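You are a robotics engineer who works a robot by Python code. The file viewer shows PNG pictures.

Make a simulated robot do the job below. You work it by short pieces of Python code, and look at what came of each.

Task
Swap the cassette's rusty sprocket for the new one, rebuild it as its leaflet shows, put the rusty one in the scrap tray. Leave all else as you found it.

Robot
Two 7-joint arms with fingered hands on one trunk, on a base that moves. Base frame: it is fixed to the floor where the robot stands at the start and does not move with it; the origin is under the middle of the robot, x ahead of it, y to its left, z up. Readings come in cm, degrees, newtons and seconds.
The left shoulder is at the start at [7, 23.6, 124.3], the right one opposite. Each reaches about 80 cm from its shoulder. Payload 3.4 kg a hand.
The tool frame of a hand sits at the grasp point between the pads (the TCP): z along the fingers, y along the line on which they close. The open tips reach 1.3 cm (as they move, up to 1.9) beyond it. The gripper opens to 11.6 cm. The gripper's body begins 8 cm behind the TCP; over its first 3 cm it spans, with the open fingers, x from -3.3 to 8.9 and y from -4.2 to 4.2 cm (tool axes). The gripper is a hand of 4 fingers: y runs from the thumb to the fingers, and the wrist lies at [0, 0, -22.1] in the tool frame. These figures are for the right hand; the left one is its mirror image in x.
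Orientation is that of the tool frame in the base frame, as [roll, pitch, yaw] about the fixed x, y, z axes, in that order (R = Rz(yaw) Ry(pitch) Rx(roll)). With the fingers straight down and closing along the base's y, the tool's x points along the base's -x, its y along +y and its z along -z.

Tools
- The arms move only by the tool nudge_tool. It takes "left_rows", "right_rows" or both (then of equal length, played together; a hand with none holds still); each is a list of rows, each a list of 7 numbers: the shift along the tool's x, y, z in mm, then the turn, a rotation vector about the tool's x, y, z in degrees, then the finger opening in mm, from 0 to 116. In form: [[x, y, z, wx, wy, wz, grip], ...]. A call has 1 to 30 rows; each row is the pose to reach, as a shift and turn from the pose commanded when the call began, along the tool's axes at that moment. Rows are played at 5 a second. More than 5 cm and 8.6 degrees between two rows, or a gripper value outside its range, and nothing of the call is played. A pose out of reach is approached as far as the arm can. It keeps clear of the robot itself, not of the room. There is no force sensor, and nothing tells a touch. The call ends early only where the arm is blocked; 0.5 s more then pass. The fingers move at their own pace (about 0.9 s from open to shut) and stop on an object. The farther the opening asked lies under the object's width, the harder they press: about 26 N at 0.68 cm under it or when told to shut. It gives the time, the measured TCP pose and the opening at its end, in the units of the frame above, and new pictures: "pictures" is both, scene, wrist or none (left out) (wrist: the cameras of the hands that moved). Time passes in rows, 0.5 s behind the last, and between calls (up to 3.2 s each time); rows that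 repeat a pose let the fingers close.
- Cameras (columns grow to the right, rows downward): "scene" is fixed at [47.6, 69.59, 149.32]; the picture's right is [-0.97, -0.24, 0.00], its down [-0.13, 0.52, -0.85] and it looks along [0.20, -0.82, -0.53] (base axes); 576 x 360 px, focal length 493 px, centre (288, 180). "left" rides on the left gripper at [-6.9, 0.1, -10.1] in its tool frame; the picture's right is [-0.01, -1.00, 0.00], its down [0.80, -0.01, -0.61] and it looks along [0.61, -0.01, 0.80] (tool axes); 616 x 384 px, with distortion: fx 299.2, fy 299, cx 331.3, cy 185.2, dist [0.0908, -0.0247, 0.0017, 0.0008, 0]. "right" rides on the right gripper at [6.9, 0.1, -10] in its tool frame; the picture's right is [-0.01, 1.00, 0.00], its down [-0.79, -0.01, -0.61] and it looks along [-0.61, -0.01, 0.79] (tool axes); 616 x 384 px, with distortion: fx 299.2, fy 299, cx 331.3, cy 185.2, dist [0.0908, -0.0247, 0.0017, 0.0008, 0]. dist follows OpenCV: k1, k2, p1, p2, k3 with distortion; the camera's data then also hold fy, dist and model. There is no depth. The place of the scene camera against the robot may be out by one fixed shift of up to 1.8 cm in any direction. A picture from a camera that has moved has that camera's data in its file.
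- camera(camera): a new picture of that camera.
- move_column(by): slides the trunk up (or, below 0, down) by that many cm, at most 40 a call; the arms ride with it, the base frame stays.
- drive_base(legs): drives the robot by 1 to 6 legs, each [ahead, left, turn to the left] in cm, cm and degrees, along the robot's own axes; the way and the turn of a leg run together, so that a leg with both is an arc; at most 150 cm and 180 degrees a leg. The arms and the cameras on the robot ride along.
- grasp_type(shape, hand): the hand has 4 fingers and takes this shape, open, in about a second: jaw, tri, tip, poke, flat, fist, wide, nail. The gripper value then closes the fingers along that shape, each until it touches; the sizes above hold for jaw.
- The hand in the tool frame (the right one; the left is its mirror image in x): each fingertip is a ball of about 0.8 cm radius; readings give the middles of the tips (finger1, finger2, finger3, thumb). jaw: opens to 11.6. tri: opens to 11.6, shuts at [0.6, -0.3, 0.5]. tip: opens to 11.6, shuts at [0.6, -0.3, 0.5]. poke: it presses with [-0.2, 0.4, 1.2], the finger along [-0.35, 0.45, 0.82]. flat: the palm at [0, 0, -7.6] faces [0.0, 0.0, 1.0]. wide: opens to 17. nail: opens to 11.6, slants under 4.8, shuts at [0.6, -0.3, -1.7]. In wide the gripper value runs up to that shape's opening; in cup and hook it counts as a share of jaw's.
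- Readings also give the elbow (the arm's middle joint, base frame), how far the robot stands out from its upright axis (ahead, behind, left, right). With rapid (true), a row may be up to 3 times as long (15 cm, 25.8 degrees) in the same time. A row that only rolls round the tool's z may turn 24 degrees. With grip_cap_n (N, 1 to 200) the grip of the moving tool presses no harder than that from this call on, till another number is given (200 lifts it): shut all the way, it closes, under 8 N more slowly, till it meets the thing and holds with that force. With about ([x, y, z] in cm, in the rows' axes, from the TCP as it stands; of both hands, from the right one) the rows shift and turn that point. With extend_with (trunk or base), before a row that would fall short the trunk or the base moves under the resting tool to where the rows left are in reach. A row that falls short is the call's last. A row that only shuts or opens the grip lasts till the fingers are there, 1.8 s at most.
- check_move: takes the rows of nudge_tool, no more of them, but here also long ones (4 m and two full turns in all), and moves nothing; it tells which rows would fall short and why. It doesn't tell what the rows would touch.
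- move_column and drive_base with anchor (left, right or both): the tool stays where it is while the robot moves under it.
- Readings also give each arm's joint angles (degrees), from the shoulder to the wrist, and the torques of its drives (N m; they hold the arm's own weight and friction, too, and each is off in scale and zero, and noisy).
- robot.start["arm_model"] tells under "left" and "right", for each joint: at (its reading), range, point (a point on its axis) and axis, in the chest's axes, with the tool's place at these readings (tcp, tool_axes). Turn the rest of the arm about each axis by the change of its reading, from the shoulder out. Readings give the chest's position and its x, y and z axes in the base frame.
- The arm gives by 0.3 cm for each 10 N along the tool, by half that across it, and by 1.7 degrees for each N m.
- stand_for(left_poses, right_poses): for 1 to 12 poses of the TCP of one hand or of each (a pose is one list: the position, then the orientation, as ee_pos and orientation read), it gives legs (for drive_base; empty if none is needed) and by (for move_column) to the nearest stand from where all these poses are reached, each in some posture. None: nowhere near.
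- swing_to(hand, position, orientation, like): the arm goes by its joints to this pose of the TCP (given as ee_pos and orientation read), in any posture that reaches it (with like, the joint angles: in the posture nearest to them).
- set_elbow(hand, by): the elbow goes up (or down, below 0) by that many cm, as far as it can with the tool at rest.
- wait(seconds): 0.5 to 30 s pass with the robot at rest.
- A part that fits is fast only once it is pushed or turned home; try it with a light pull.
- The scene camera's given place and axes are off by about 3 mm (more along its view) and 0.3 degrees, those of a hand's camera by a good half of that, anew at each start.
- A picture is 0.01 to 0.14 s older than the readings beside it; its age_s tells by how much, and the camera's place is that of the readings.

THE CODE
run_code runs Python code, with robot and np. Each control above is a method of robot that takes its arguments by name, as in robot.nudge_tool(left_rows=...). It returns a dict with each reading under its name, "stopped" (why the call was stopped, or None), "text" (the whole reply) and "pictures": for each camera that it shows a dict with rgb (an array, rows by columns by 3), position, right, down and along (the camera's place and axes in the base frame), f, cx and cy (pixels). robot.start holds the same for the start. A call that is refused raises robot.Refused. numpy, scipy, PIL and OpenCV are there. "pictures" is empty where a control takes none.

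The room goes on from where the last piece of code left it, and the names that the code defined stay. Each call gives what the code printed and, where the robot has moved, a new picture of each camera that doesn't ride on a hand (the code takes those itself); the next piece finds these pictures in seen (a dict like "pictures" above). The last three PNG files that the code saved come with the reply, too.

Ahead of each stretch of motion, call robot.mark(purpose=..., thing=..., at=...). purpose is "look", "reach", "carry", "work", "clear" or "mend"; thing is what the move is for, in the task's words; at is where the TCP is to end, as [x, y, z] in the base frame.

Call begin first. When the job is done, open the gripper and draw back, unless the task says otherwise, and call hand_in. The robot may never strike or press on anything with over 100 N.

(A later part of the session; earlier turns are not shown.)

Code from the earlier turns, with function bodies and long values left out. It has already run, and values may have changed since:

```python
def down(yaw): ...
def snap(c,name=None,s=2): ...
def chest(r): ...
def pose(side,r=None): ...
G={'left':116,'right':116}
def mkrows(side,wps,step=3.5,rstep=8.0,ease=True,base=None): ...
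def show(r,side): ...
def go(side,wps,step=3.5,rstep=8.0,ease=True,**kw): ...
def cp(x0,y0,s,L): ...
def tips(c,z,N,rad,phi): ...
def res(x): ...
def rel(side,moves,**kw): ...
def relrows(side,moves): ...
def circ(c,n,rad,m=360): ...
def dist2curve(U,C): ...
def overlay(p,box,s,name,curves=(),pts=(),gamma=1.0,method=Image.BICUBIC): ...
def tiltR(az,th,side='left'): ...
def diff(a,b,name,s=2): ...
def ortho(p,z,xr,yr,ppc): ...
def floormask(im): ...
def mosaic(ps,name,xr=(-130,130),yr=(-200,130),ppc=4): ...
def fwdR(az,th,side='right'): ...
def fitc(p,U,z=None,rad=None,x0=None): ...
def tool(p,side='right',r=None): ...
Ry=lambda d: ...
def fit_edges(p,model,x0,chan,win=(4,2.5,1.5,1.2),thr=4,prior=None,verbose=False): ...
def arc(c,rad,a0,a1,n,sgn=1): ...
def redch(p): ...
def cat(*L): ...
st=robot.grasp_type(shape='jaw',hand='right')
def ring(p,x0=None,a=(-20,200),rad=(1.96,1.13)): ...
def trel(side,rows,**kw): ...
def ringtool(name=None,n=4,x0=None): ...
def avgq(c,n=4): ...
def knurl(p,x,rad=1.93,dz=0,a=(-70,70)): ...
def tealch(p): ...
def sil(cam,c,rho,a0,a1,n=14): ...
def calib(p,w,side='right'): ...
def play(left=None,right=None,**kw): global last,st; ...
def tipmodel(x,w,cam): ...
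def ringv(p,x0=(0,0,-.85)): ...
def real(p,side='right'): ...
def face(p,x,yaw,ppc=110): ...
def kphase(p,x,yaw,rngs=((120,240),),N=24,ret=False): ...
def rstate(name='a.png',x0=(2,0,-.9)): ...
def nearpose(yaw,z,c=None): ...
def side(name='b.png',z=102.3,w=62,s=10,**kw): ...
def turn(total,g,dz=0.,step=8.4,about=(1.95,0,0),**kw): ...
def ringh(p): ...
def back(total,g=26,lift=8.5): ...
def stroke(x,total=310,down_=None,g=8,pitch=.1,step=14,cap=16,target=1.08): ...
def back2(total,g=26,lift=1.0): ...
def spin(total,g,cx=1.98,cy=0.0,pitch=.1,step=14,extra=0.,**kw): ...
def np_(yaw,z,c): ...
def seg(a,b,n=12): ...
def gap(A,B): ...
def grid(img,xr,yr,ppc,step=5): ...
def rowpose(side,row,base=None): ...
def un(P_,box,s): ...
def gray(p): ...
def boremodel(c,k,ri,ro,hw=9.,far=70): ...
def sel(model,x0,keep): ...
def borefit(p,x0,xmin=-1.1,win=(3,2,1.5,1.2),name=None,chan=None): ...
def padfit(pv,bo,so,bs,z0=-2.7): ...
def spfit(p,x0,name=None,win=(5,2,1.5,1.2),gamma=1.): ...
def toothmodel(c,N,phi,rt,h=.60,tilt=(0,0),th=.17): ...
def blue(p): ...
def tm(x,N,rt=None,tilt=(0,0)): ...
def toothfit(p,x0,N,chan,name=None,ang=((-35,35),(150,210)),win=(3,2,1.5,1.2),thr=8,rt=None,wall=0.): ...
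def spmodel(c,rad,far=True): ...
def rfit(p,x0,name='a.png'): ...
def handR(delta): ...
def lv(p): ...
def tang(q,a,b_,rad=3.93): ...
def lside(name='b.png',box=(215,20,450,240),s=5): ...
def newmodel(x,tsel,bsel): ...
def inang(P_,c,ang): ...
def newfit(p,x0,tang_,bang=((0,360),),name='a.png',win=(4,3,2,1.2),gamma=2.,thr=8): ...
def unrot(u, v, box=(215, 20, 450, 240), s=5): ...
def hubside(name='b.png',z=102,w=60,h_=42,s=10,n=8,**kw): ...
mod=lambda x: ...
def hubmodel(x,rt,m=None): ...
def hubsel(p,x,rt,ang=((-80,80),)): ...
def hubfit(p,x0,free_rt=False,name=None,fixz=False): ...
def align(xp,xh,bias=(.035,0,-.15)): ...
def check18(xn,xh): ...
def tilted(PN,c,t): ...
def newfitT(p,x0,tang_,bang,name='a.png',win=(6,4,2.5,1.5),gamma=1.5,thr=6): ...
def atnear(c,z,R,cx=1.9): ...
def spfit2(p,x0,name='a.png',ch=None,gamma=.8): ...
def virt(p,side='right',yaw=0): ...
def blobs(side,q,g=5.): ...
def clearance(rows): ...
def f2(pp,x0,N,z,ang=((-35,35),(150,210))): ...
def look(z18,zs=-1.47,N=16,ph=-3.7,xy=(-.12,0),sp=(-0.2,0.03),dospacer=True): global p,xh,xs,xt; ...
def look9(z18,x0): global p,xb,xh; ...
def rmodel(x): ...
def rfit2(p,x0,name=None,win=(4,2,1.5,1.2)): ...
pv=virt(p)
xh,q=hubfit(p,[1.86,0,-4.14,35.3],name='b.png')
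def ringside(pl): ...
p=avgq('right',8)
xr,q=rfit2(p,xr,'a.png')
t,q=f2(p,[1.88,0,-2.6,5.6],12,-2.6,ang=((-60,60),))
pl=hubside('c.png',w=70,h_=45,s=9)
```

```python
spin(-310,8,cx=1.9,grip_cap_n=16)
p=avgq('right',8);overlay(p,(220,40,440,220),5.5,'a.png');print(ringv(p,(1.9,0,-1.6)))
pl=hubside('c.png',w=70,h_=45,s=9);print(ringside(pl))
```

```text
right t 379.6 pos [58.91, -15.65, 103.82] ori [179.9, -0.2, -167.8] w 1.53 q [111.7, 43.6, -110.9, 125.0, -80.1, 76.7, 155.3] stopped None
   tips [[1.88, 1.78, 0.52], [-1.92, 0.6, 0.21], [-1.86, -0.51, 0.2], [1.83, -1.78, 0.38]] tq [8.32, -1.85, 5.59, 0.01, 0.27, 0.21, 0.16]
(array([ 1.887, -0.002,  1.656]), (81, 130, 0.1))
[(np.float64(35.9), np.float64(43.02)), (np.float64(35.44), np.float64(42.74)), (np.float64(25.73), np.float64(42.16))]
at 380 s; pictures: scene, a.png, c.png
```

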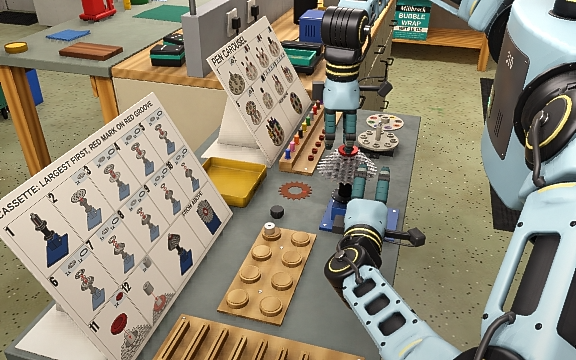

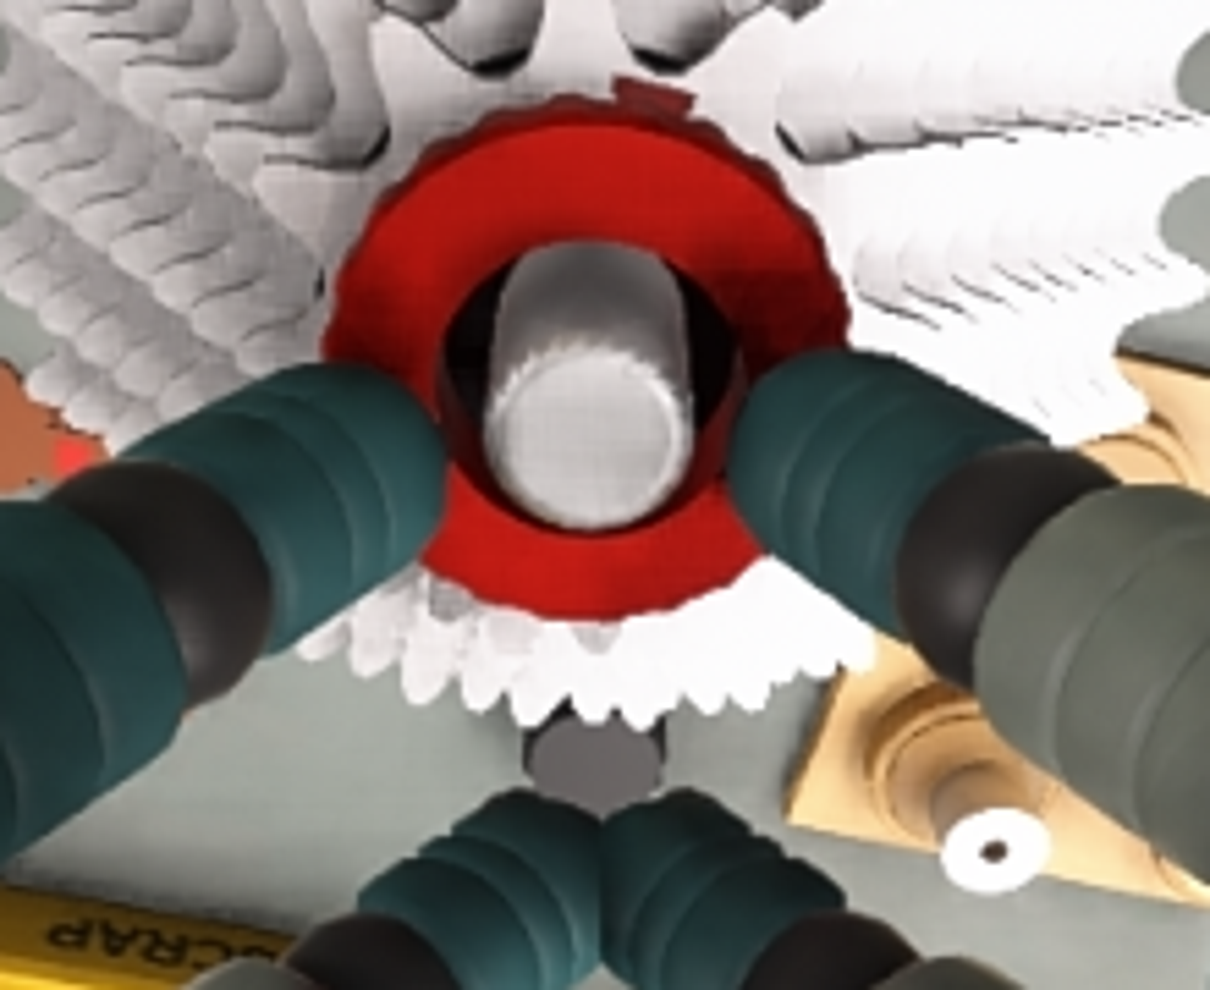

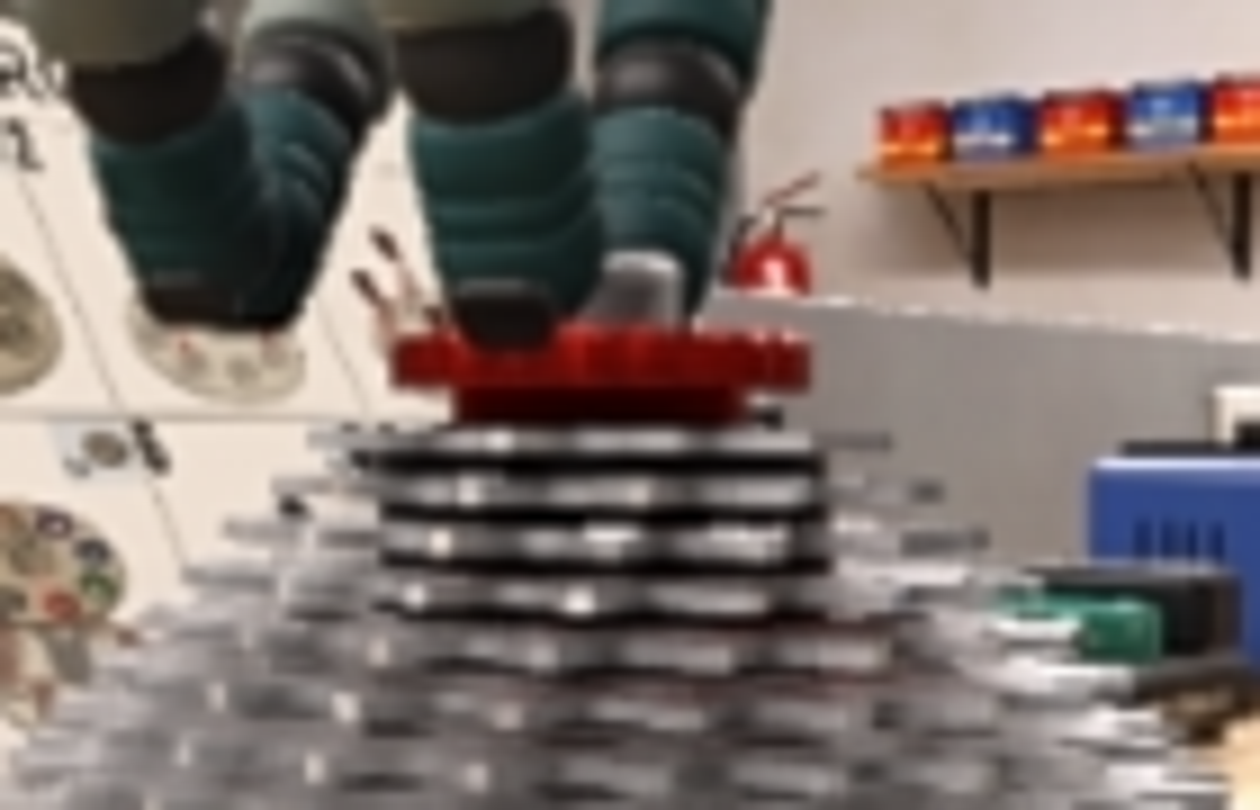

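```python
def gapside(pl):
    b=pl['box'];a=np.rot90(pl['rgb'].astype(float)[b[1]:b[3],b[0]:b[2]],-1)
    red=a[...,0]-(a[...,1]+a[...,2])/2;g=a.mean(2)
    row=red[36:50].max(0);cols=np.where(row>45)[0];cols=cols[(cols>38)&(cols<98)]
    c0=int(np.median(cols));sl=slice(c0-14,c0+15)
    v=np.median(g[:,sl],1);r_=np.median(red[:,sl],1)
    i0=25+int(np.argmax(r_[25:60]));i=i0
    while r_[i]>r_[i0]*.5:i-=1
    top=i+(r_[i0]*.5-r_[i])/(r_[i+1]-r_[i])
    j=i0
    while v[j]<90:j+=1
    # dark bands under the 12T and the 14T
    mins=[k for k in range(j,j+14) if v[k]<=v[k-1] and v[k]<v[k+1] and v[k]<80][:2]
    cen=[k+.5*(v[k-1]-v[k+1])/(v[k-1]-2*v[k]+v[k+1]) for k in mins]
    return round((np.mean(cen)-top)/11.9,3),round(top,2),np.round(cen,2)
print(gapside(pl))
back(-310)
p,x=rstate('a.png',x0=(1.95,0,-2.1))
pl=hubside('b.png',w=70,h_=45,s=9);print(gapside(pl))
```

```text
(np.float64(1.539), np.float64(35.74), array([51.18, 56.93]))
right t 384.2 pos [58.4, -17.46, 104.42] ori [-179.7, -0.1, 142.4] w 2.58 q [100.3, 49.6, -99.2, 127.1, -85.4, 85.1, -155.6] stopped None
   tips [[1.88, 2.18, 0.59], [-1.86, 2.1, 0.49], [-1.93, -2.13, 0.55], [1.76, -2.07, 0.41]] tq [10.41, -1.17, 9.07, -0.75, -0.08, 0.03, 0.06]
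ring [1.845 0.054 2.246] (103, 130, 0.19) phase (np.float64(0.018), np.float64(14.9)) (np.float64(0.012), np.float64(2.0))
(np.float64(1.566), np.float64(36.42), array([52.18, 57.92]))
at 384 s; pictures: scene, a.png, b.png
```

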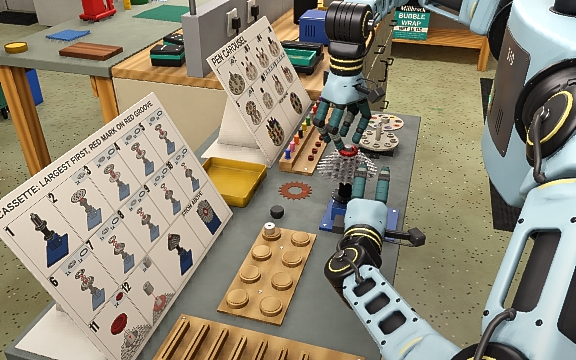

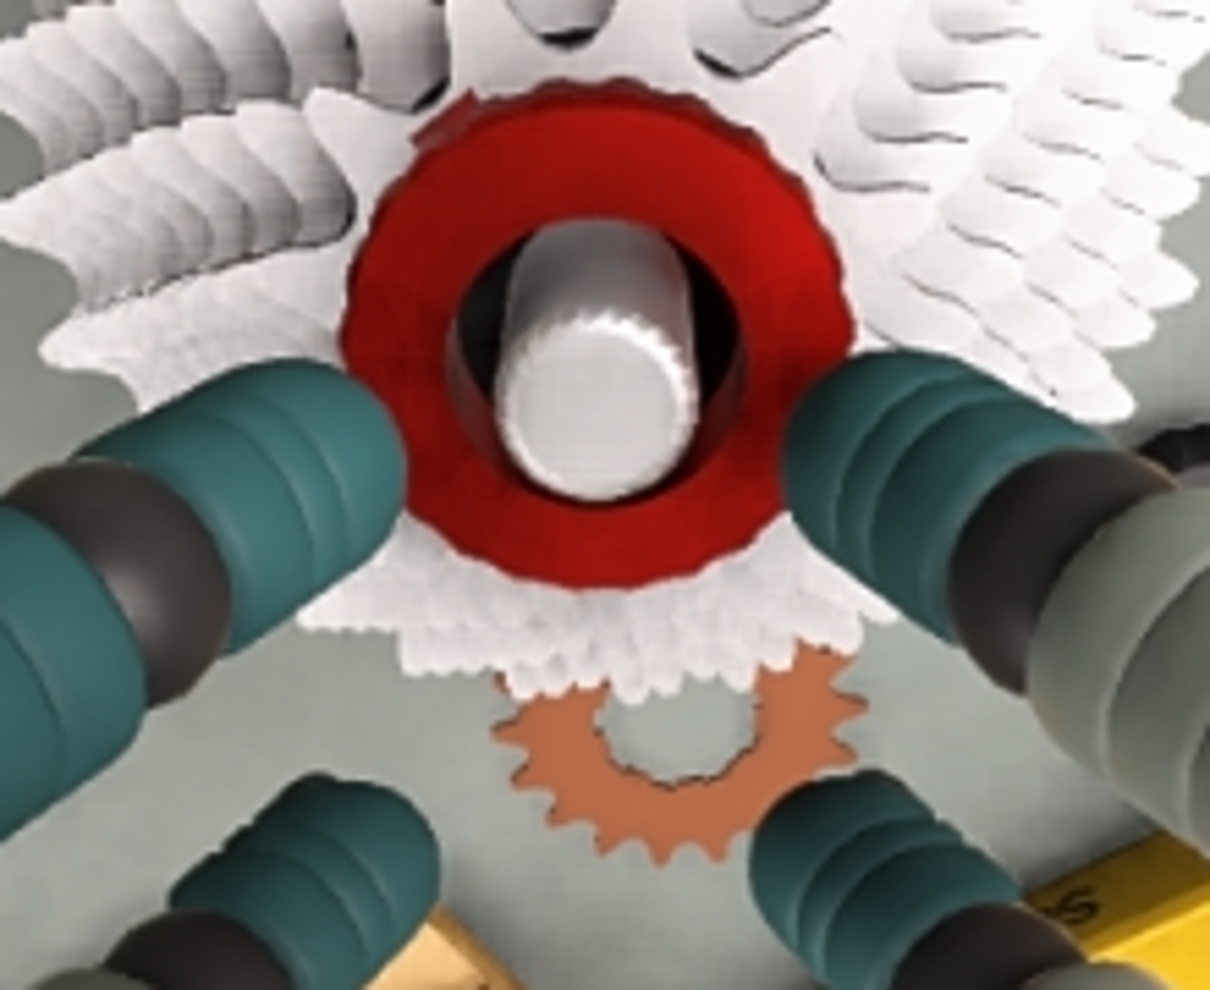

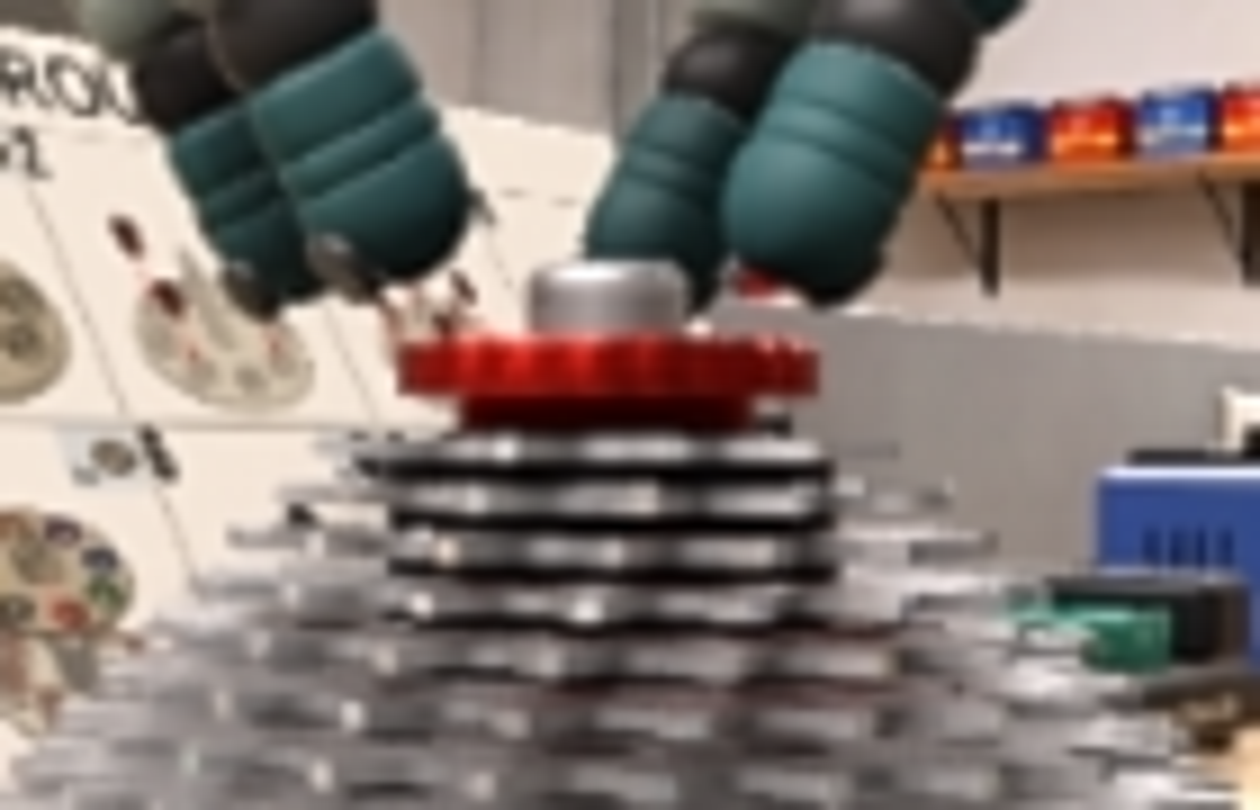

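```python
stroke(x,total=-310,target=1.15)
p=avgq('right',8);overlay(p,(220,40,440,220),5.5,'a.png');xe=ringv(p,(1.9,0,-1.6));print(xe,kphase(p,xe[0],st['right_orientation'][2]))
pl=hubside('b.png',w=70,h_=45,s=9);print(gapside(pl))
```

```text
right t 390.6 pos [59.03, -15.56, 103.95] ori [-179.7, -0.5, -167.5] w 1.26 q [107.2, 44.0, -107.3, 124.1, -82.3, 79.3, 155.1] stopped None
   tips [[1.85, 1.35, 0.32], [-1.92, 0.7, 0.34], [-1.95, -0.74, 0.17], [1.86, -1.13, 0.41]] tq [5.69, -0.64, 1.96, 0.23, -0.13, 0.16, 0.13]
(array([2.044, 0.012, 1.622]), (70, 130, 0.1)) (np.float64(nan), np.float64(nan))
(np.float64(0.565), np.float64(37.27), array([41.44, 46.55]))
at 391 s; pictures: scene, a.png, b.png
```

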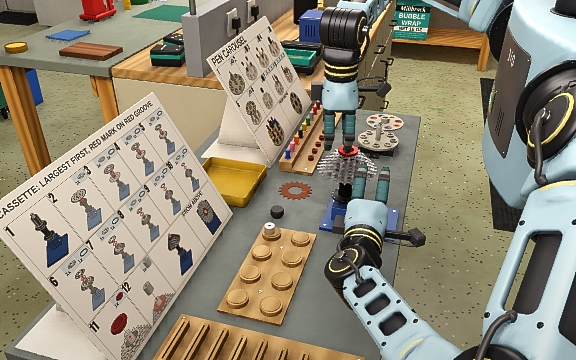

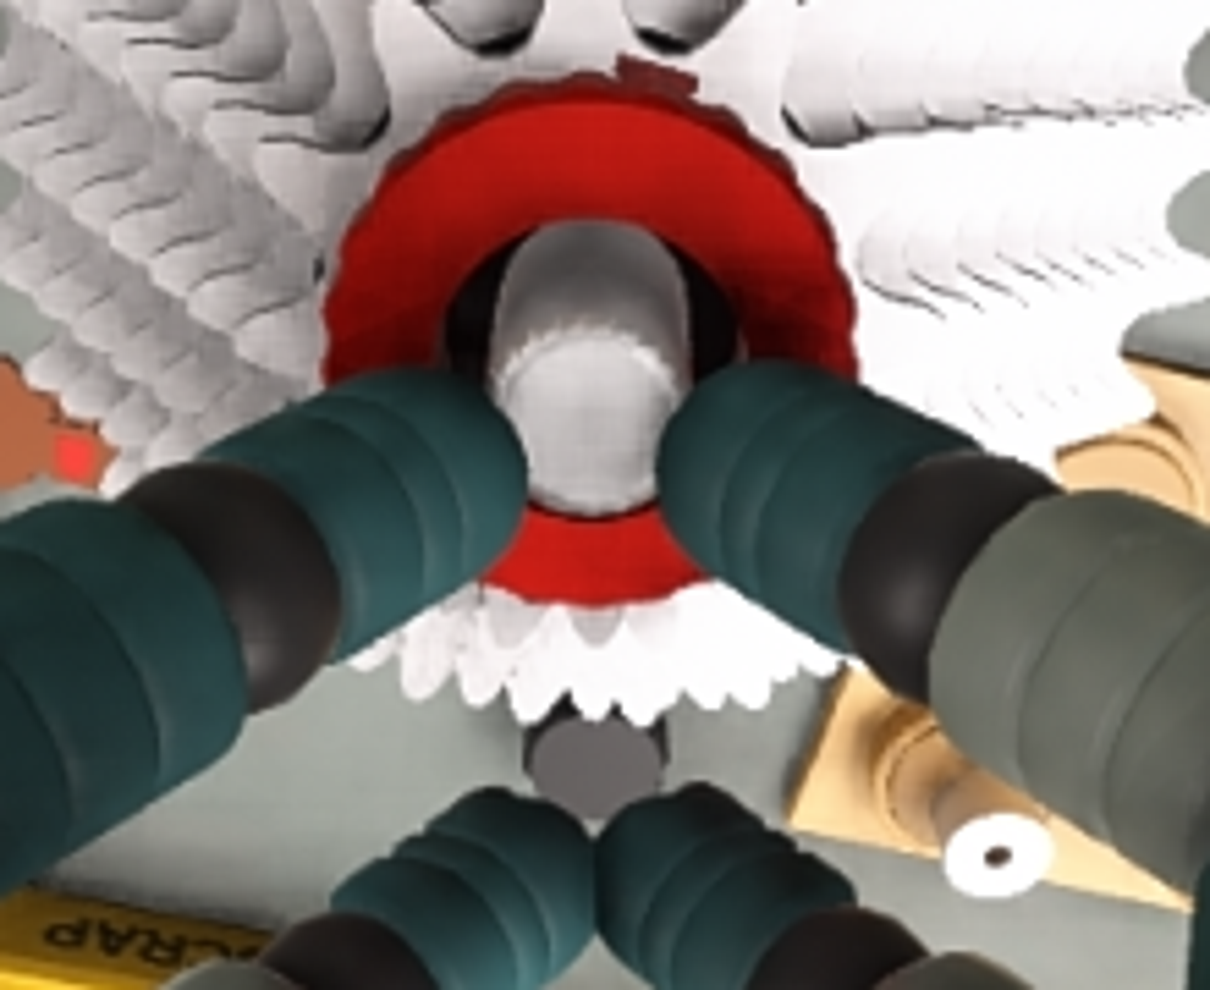

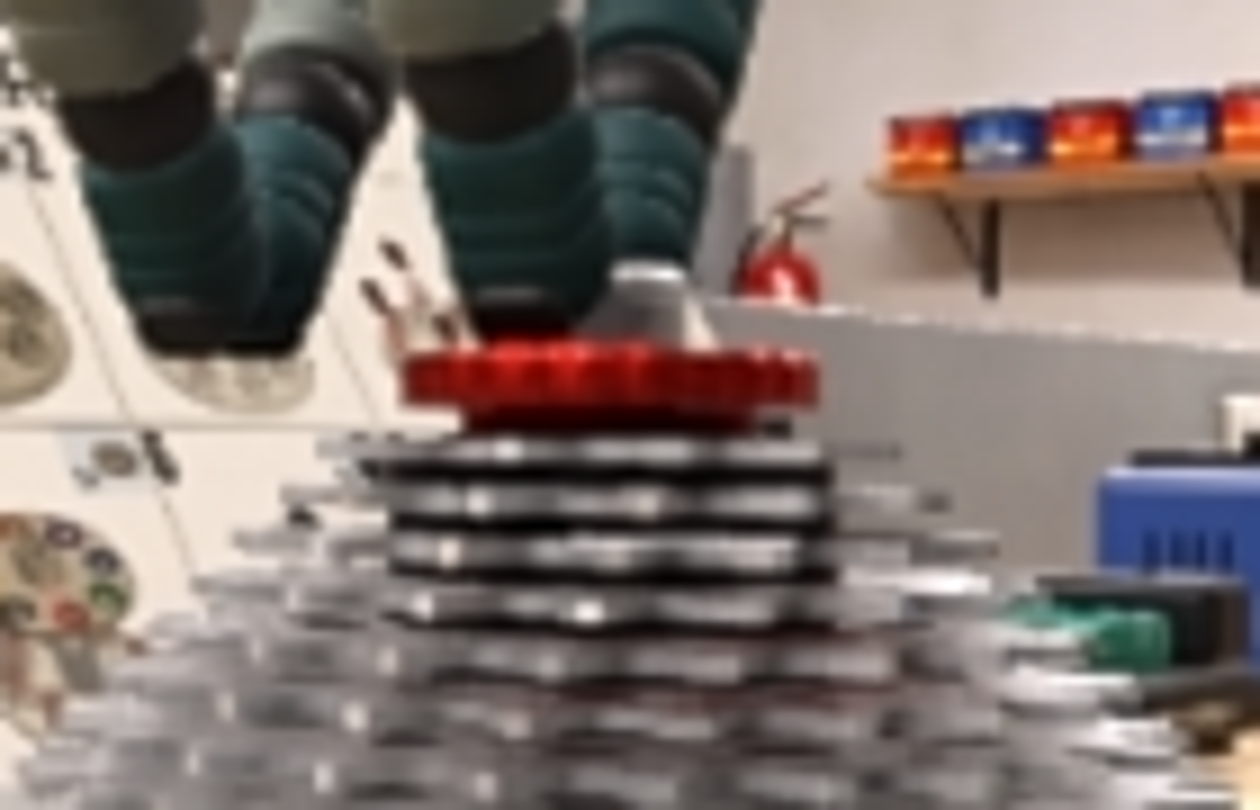

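```python
def back3(total,g=25,lift=10.5,cx=1.93,first=4):
    n=int(np.ceil(abs(total)/20))+1;w=np.ones(n);w[0]=w[-1]=.5;A=np.cumsum(w)/w.sum()*total
    rows=[[0,0,-first,0,0,0,G['right']],[0,0,-first-1.5,0,0,0,g],[0,0,-lift,0,0,0,g]]+[[0,0,-lift,0,0,a_,g] for a_ in A]
    return trel('right',rows,about=[cx,0,0],rapid=True)
back3(-310,lift=11)
p,x=rstate('a.png',x0=(1.95,0,-2.2))
pl=hubside('b.png',w=70,h_=45,s=9);print(gapside(pl))
```

```text
right t 395.3 pos [58.75, -17.4, 104.39] ori [-179.8, -0.1, 142.4] w 2.61 q [100.5, 49.5, -98.6, 126.8, -84.9, 85.6, -155.8] stopped None
   tips [[1.87, 2.07, 0.39], [-1.9, 2.01, 0.45], [-1.9, -1.93, 0.41], [1.78, -2.11, 0.4]] tq [10.11, -0.45, 8.65, -0.33, -0.2, -0.01, 0.04]
ring [ 1.974 -0.073  2.276] (107, 130, 0.21) phase (np.float64(0.015), np.float64(12.6)) (np.float64(0.011), np.float64(13.0))
(np.float64(1.486), np.float64(36.4), array([51.2 , 56.97]))
at 395 s; pictures: scene, a.png, b.png
```

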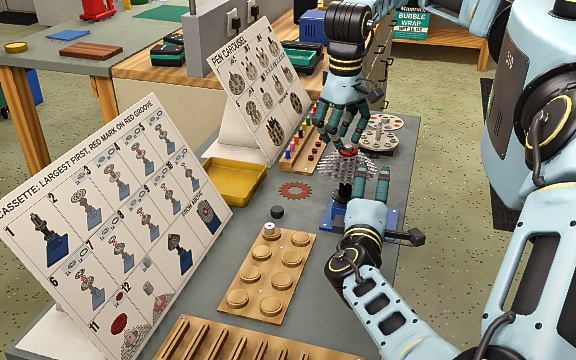

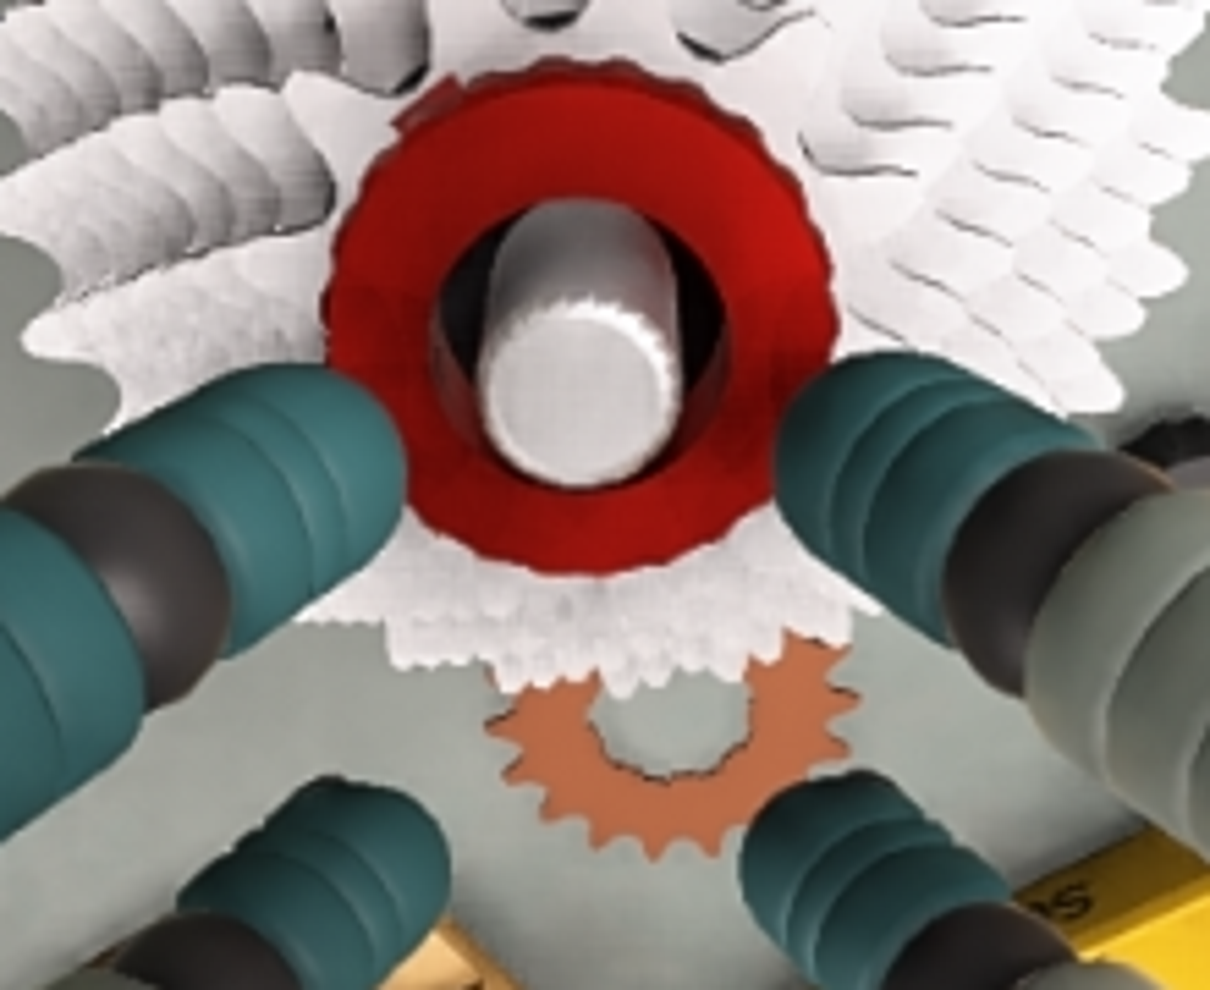

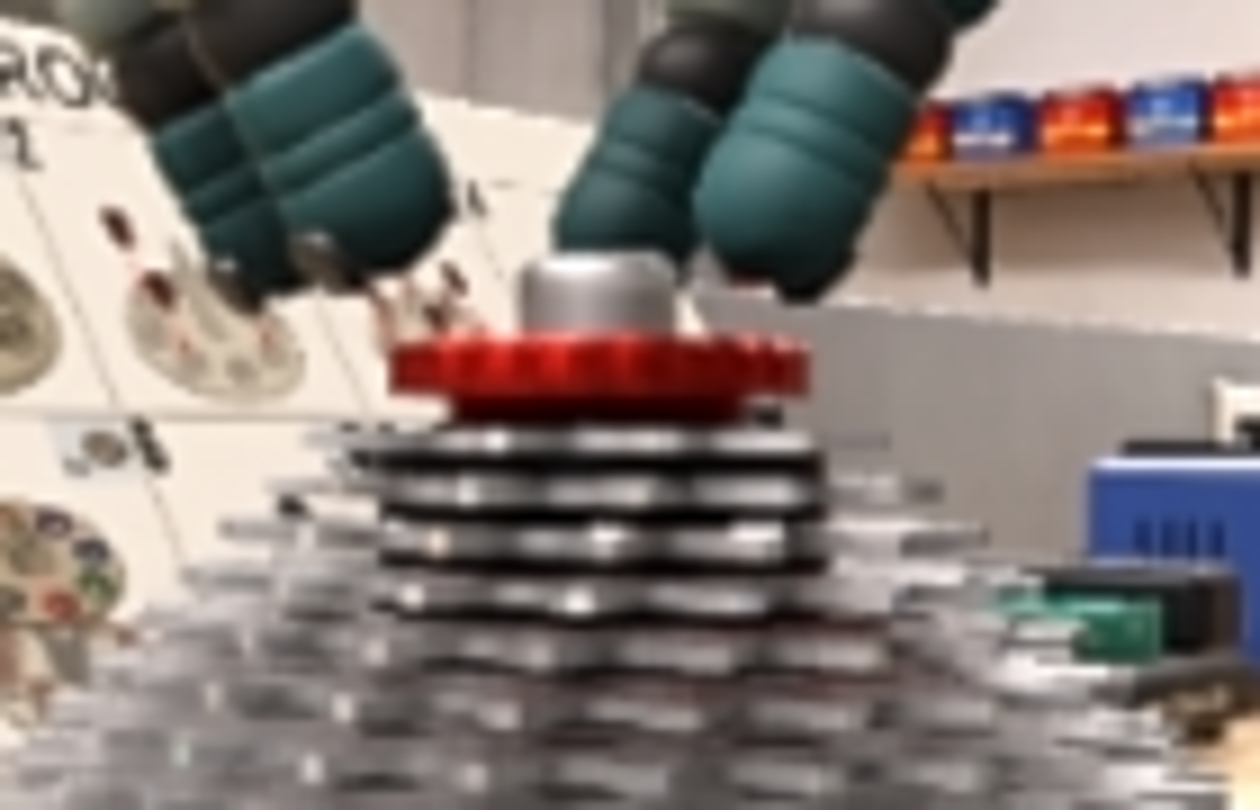

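```python
def gripring(x,target=1.05,cap=16,g=8,go_=25):
    dx,dy=(x[0]-1.9)*10,x[1]*10;dz=(x[2]-target)*10
    trel('right',[[dx,dy,dz*.5,0,0,0,go_],[dx,dy,dz,0,0,0,go_],[dx,dy,dz,0,0,0,go_],[dx,dy,dz,0,0,0,g]],grip_cap_n=cap)
    tp=np.array(st['right_fingertips']);w=tp[0,1]-tp[3,1]
    p=avgq('right',6);xe=ringv(p,(1.9,0,-1.6));print('pinch',round(w,2),xe);overlay(p,(220,40,440,220),5.5,'a.png')
    return w,xe[0]
w,xe=gripring(x)
hubside('b.png',w=70,h_=45,s=9)
if w>3.4:
    spin(-310,8,cx=1.9)
    tp=np.array(st['right_fingertips']);print('pinch',tp[0,1]-tp[3,1])
    p=avgq('right',6);print(ringv(p,(1.9,0,-1.6)))
    pl=hubside('c.png',w=70,h_=45,s=9);print(gapside(pl))
```

```text
right t 396.6 pos [58.58, -17.5, 103.77] ori [179.9, -0.3, 142.3] w 1.74 q [99.6, 49.8, -99.0, 126.9, -85.9, 84.7, -155.8] stopped None
   tips [[1.88, 1.9, 0.5], [-1.89, 1.26, 0.45], [-1.92, -1.27, 0.42], [1.82, -1.88, 0.47]] tq [4.69, -1.89, 1.74, 0.19, 0.1, 0.19, -0.02]
pinch 3.78 (array([ 1.889, -0.028,  1.609]), (88, 130, 0.19))
right t 401.9 pos [58.95, -15.58, 103.58] ori [-180.0, -0.4, -167.7] w 1.85 q [103.4, 45.2, -103.0, 124.6, -83.9, 82.0, 155.6] stopped None
   tips [[1.92, 1.81, 0.45], [-1.86, 0.52, 0.24], [-1.91, -0.46, 0.22], [1.83, -1.77, 0.39]] tq [6.23, -0.29, 2.03, 0.04, -0.19, 0.64, 0.1]
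pinch 3.58
(array([ 1.902, -0.043,  1.498]), (79, 130, 0.1))
(np.float64(1.336), np.float64(39.33), array([52.49, 57.96]))
at 402 s; pictures: scene, a.png, b.png, c.png
```

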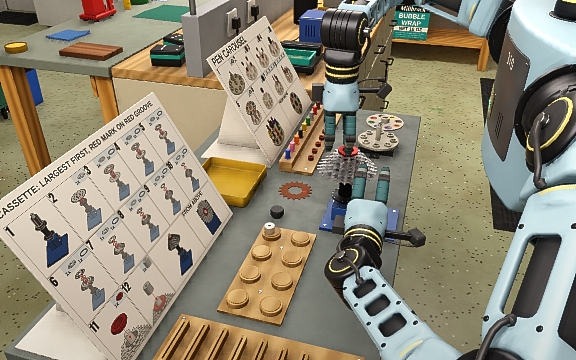

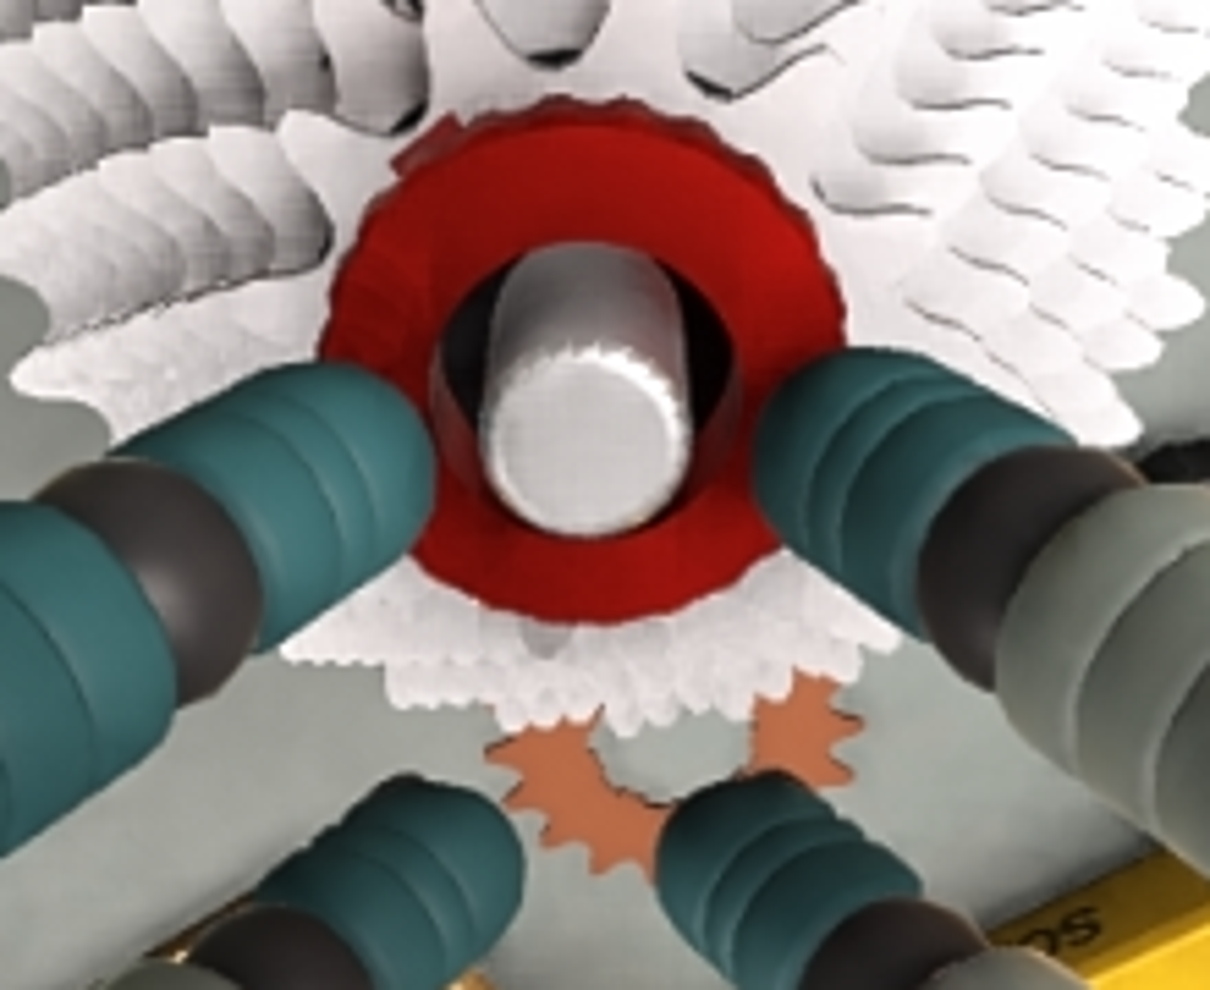

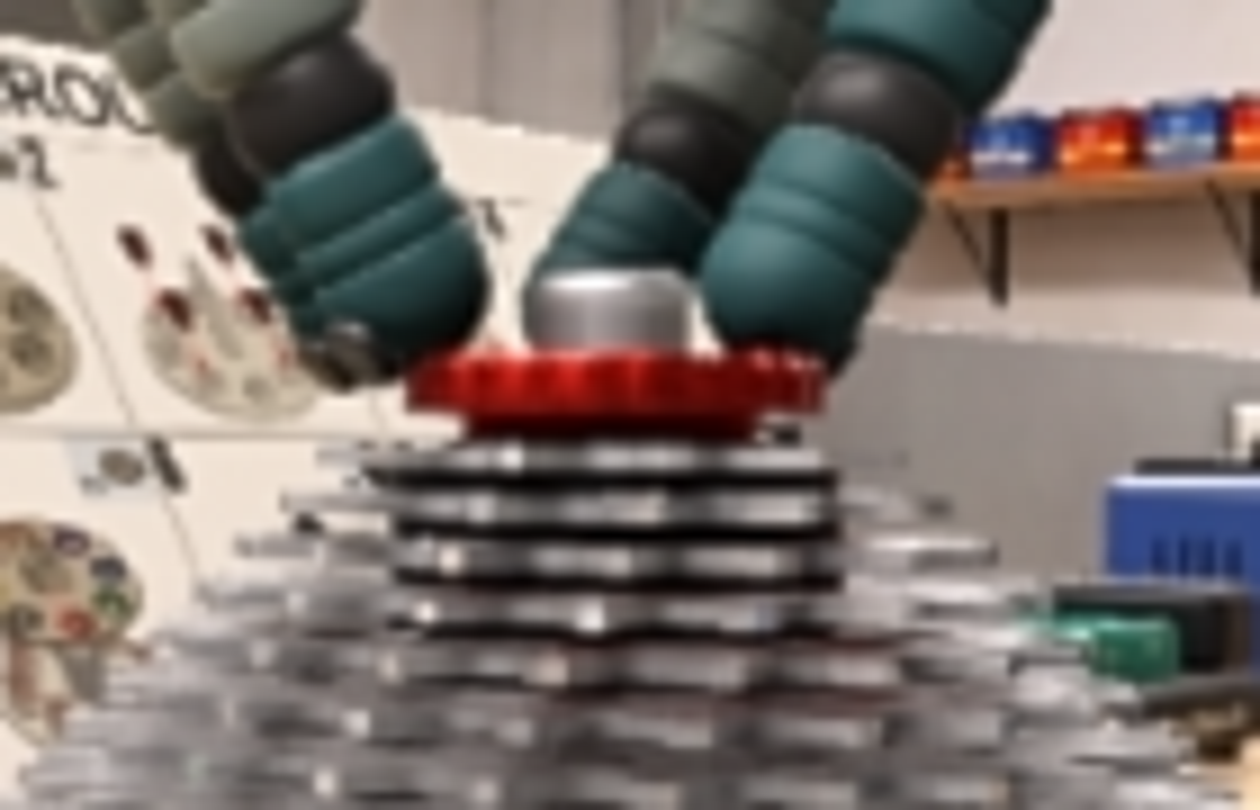

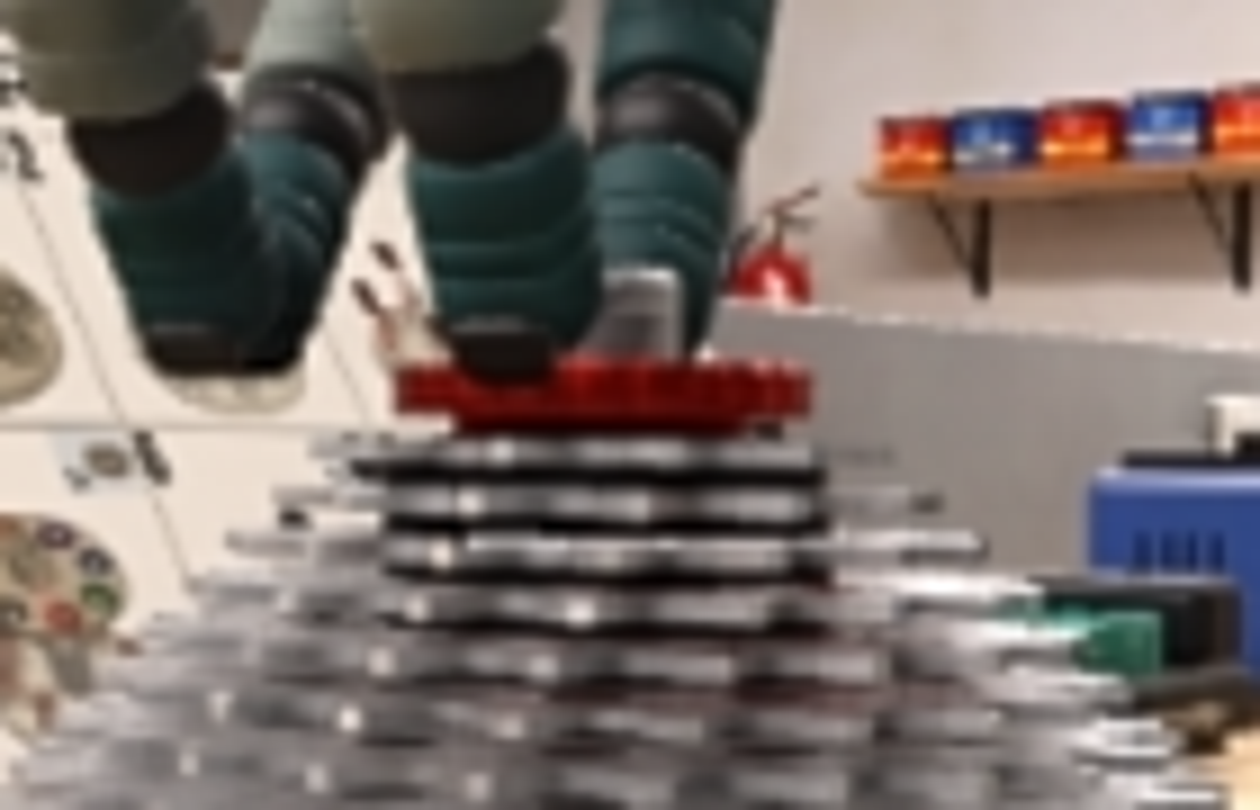

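```python
back3(-310,lift=11,first=3)
p,x=rstate(None,x0=(1.93,0,-2.2))
pl=hubside('b.png',w=70,h_=45,s=9);print(gapside(pl))
w,xe=gripring(x)
if w>3.4:
    spin(-310,8,cx=1.9)
    tp=np.array(st['right_fingertips']);print('pinch',tp[0,1]-tp[3,1])
    p=avgq('right',6);print(ringv(p,(1.9,0,-1.6)))
    pl=hubside('c.png',w=70,h_=45,s=9);print(gapside(pl))
```

```text
right t 406.4 pos [58.48, -17.42, 104.15] ori [179.9, 0.2, 142.4] w 2.48 q [98.0, 50.1, -96.7, 127.4, -86.5, 86.5, -155.5] stopped None
   tips [[1.96, 2.08, 0.44], [-1.9, 2.07, 0.5], [-1.91, -2.07, 0.45], [1.9, -2.07, 0.45]] tq [9.95, -0.34, 8.55, 0.11, -0.19, -0.08, 0.06]
ring [1.932 0.069 2.094] (99, 130, 0.2) phase (np.float64(0.011), np.float64(2.1)) (np.float64(0.014), np.float64(2.0))
(np.float64(1.404), np.float64(40.35), array([54.17, 59.94]))
right t 407.9 pos [58.42, -17.55, 103.82] ori [180.0, -0.2, 142.2] w 1.36 q [97.3, 49.9, -96.9, 126.8, -86.8, 86.1, -155.8] stopped None
   tips [[1.92, 1.94, 0.63], [-1.87, 1.33, 0.51], [-1.96, -1.27, 0.48], [1.69, -1.86, 0.55]] tq [5.34, -1.24, 2.84, -0.41, -0.52, -0.59, 0.11]
pinch 3.8 (array([1.852, 0.088, 1.707]), (83, 130, 0.19))
right t 413.2 pos [58.92, -15.72, 103.67] ori [-179.9, -0.2, -167.4] w 1.45 q [99.7, 45.6, -99.7, 124.7, -85.9, 84.1, 155.8] stopped None
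   tips [[1.9, 1.73, 0.52], [-1.84, 0.53, 0.19], [-1.86, -0.6, 0.14], [1.84, -1.72, 0.48]] tq [6.15, -0.89, 3.59, -0.01, -0.38, -0.38, 0.17]
pinch 3.45
(array([1.816, 0.048, 1.629]), (77, 130, 0.1))
(np.float64(1.248), np.float64(41.44), array([53.52, 59.06]))
at 413 s; pictures: scene, b.png, a.png, c.png
```

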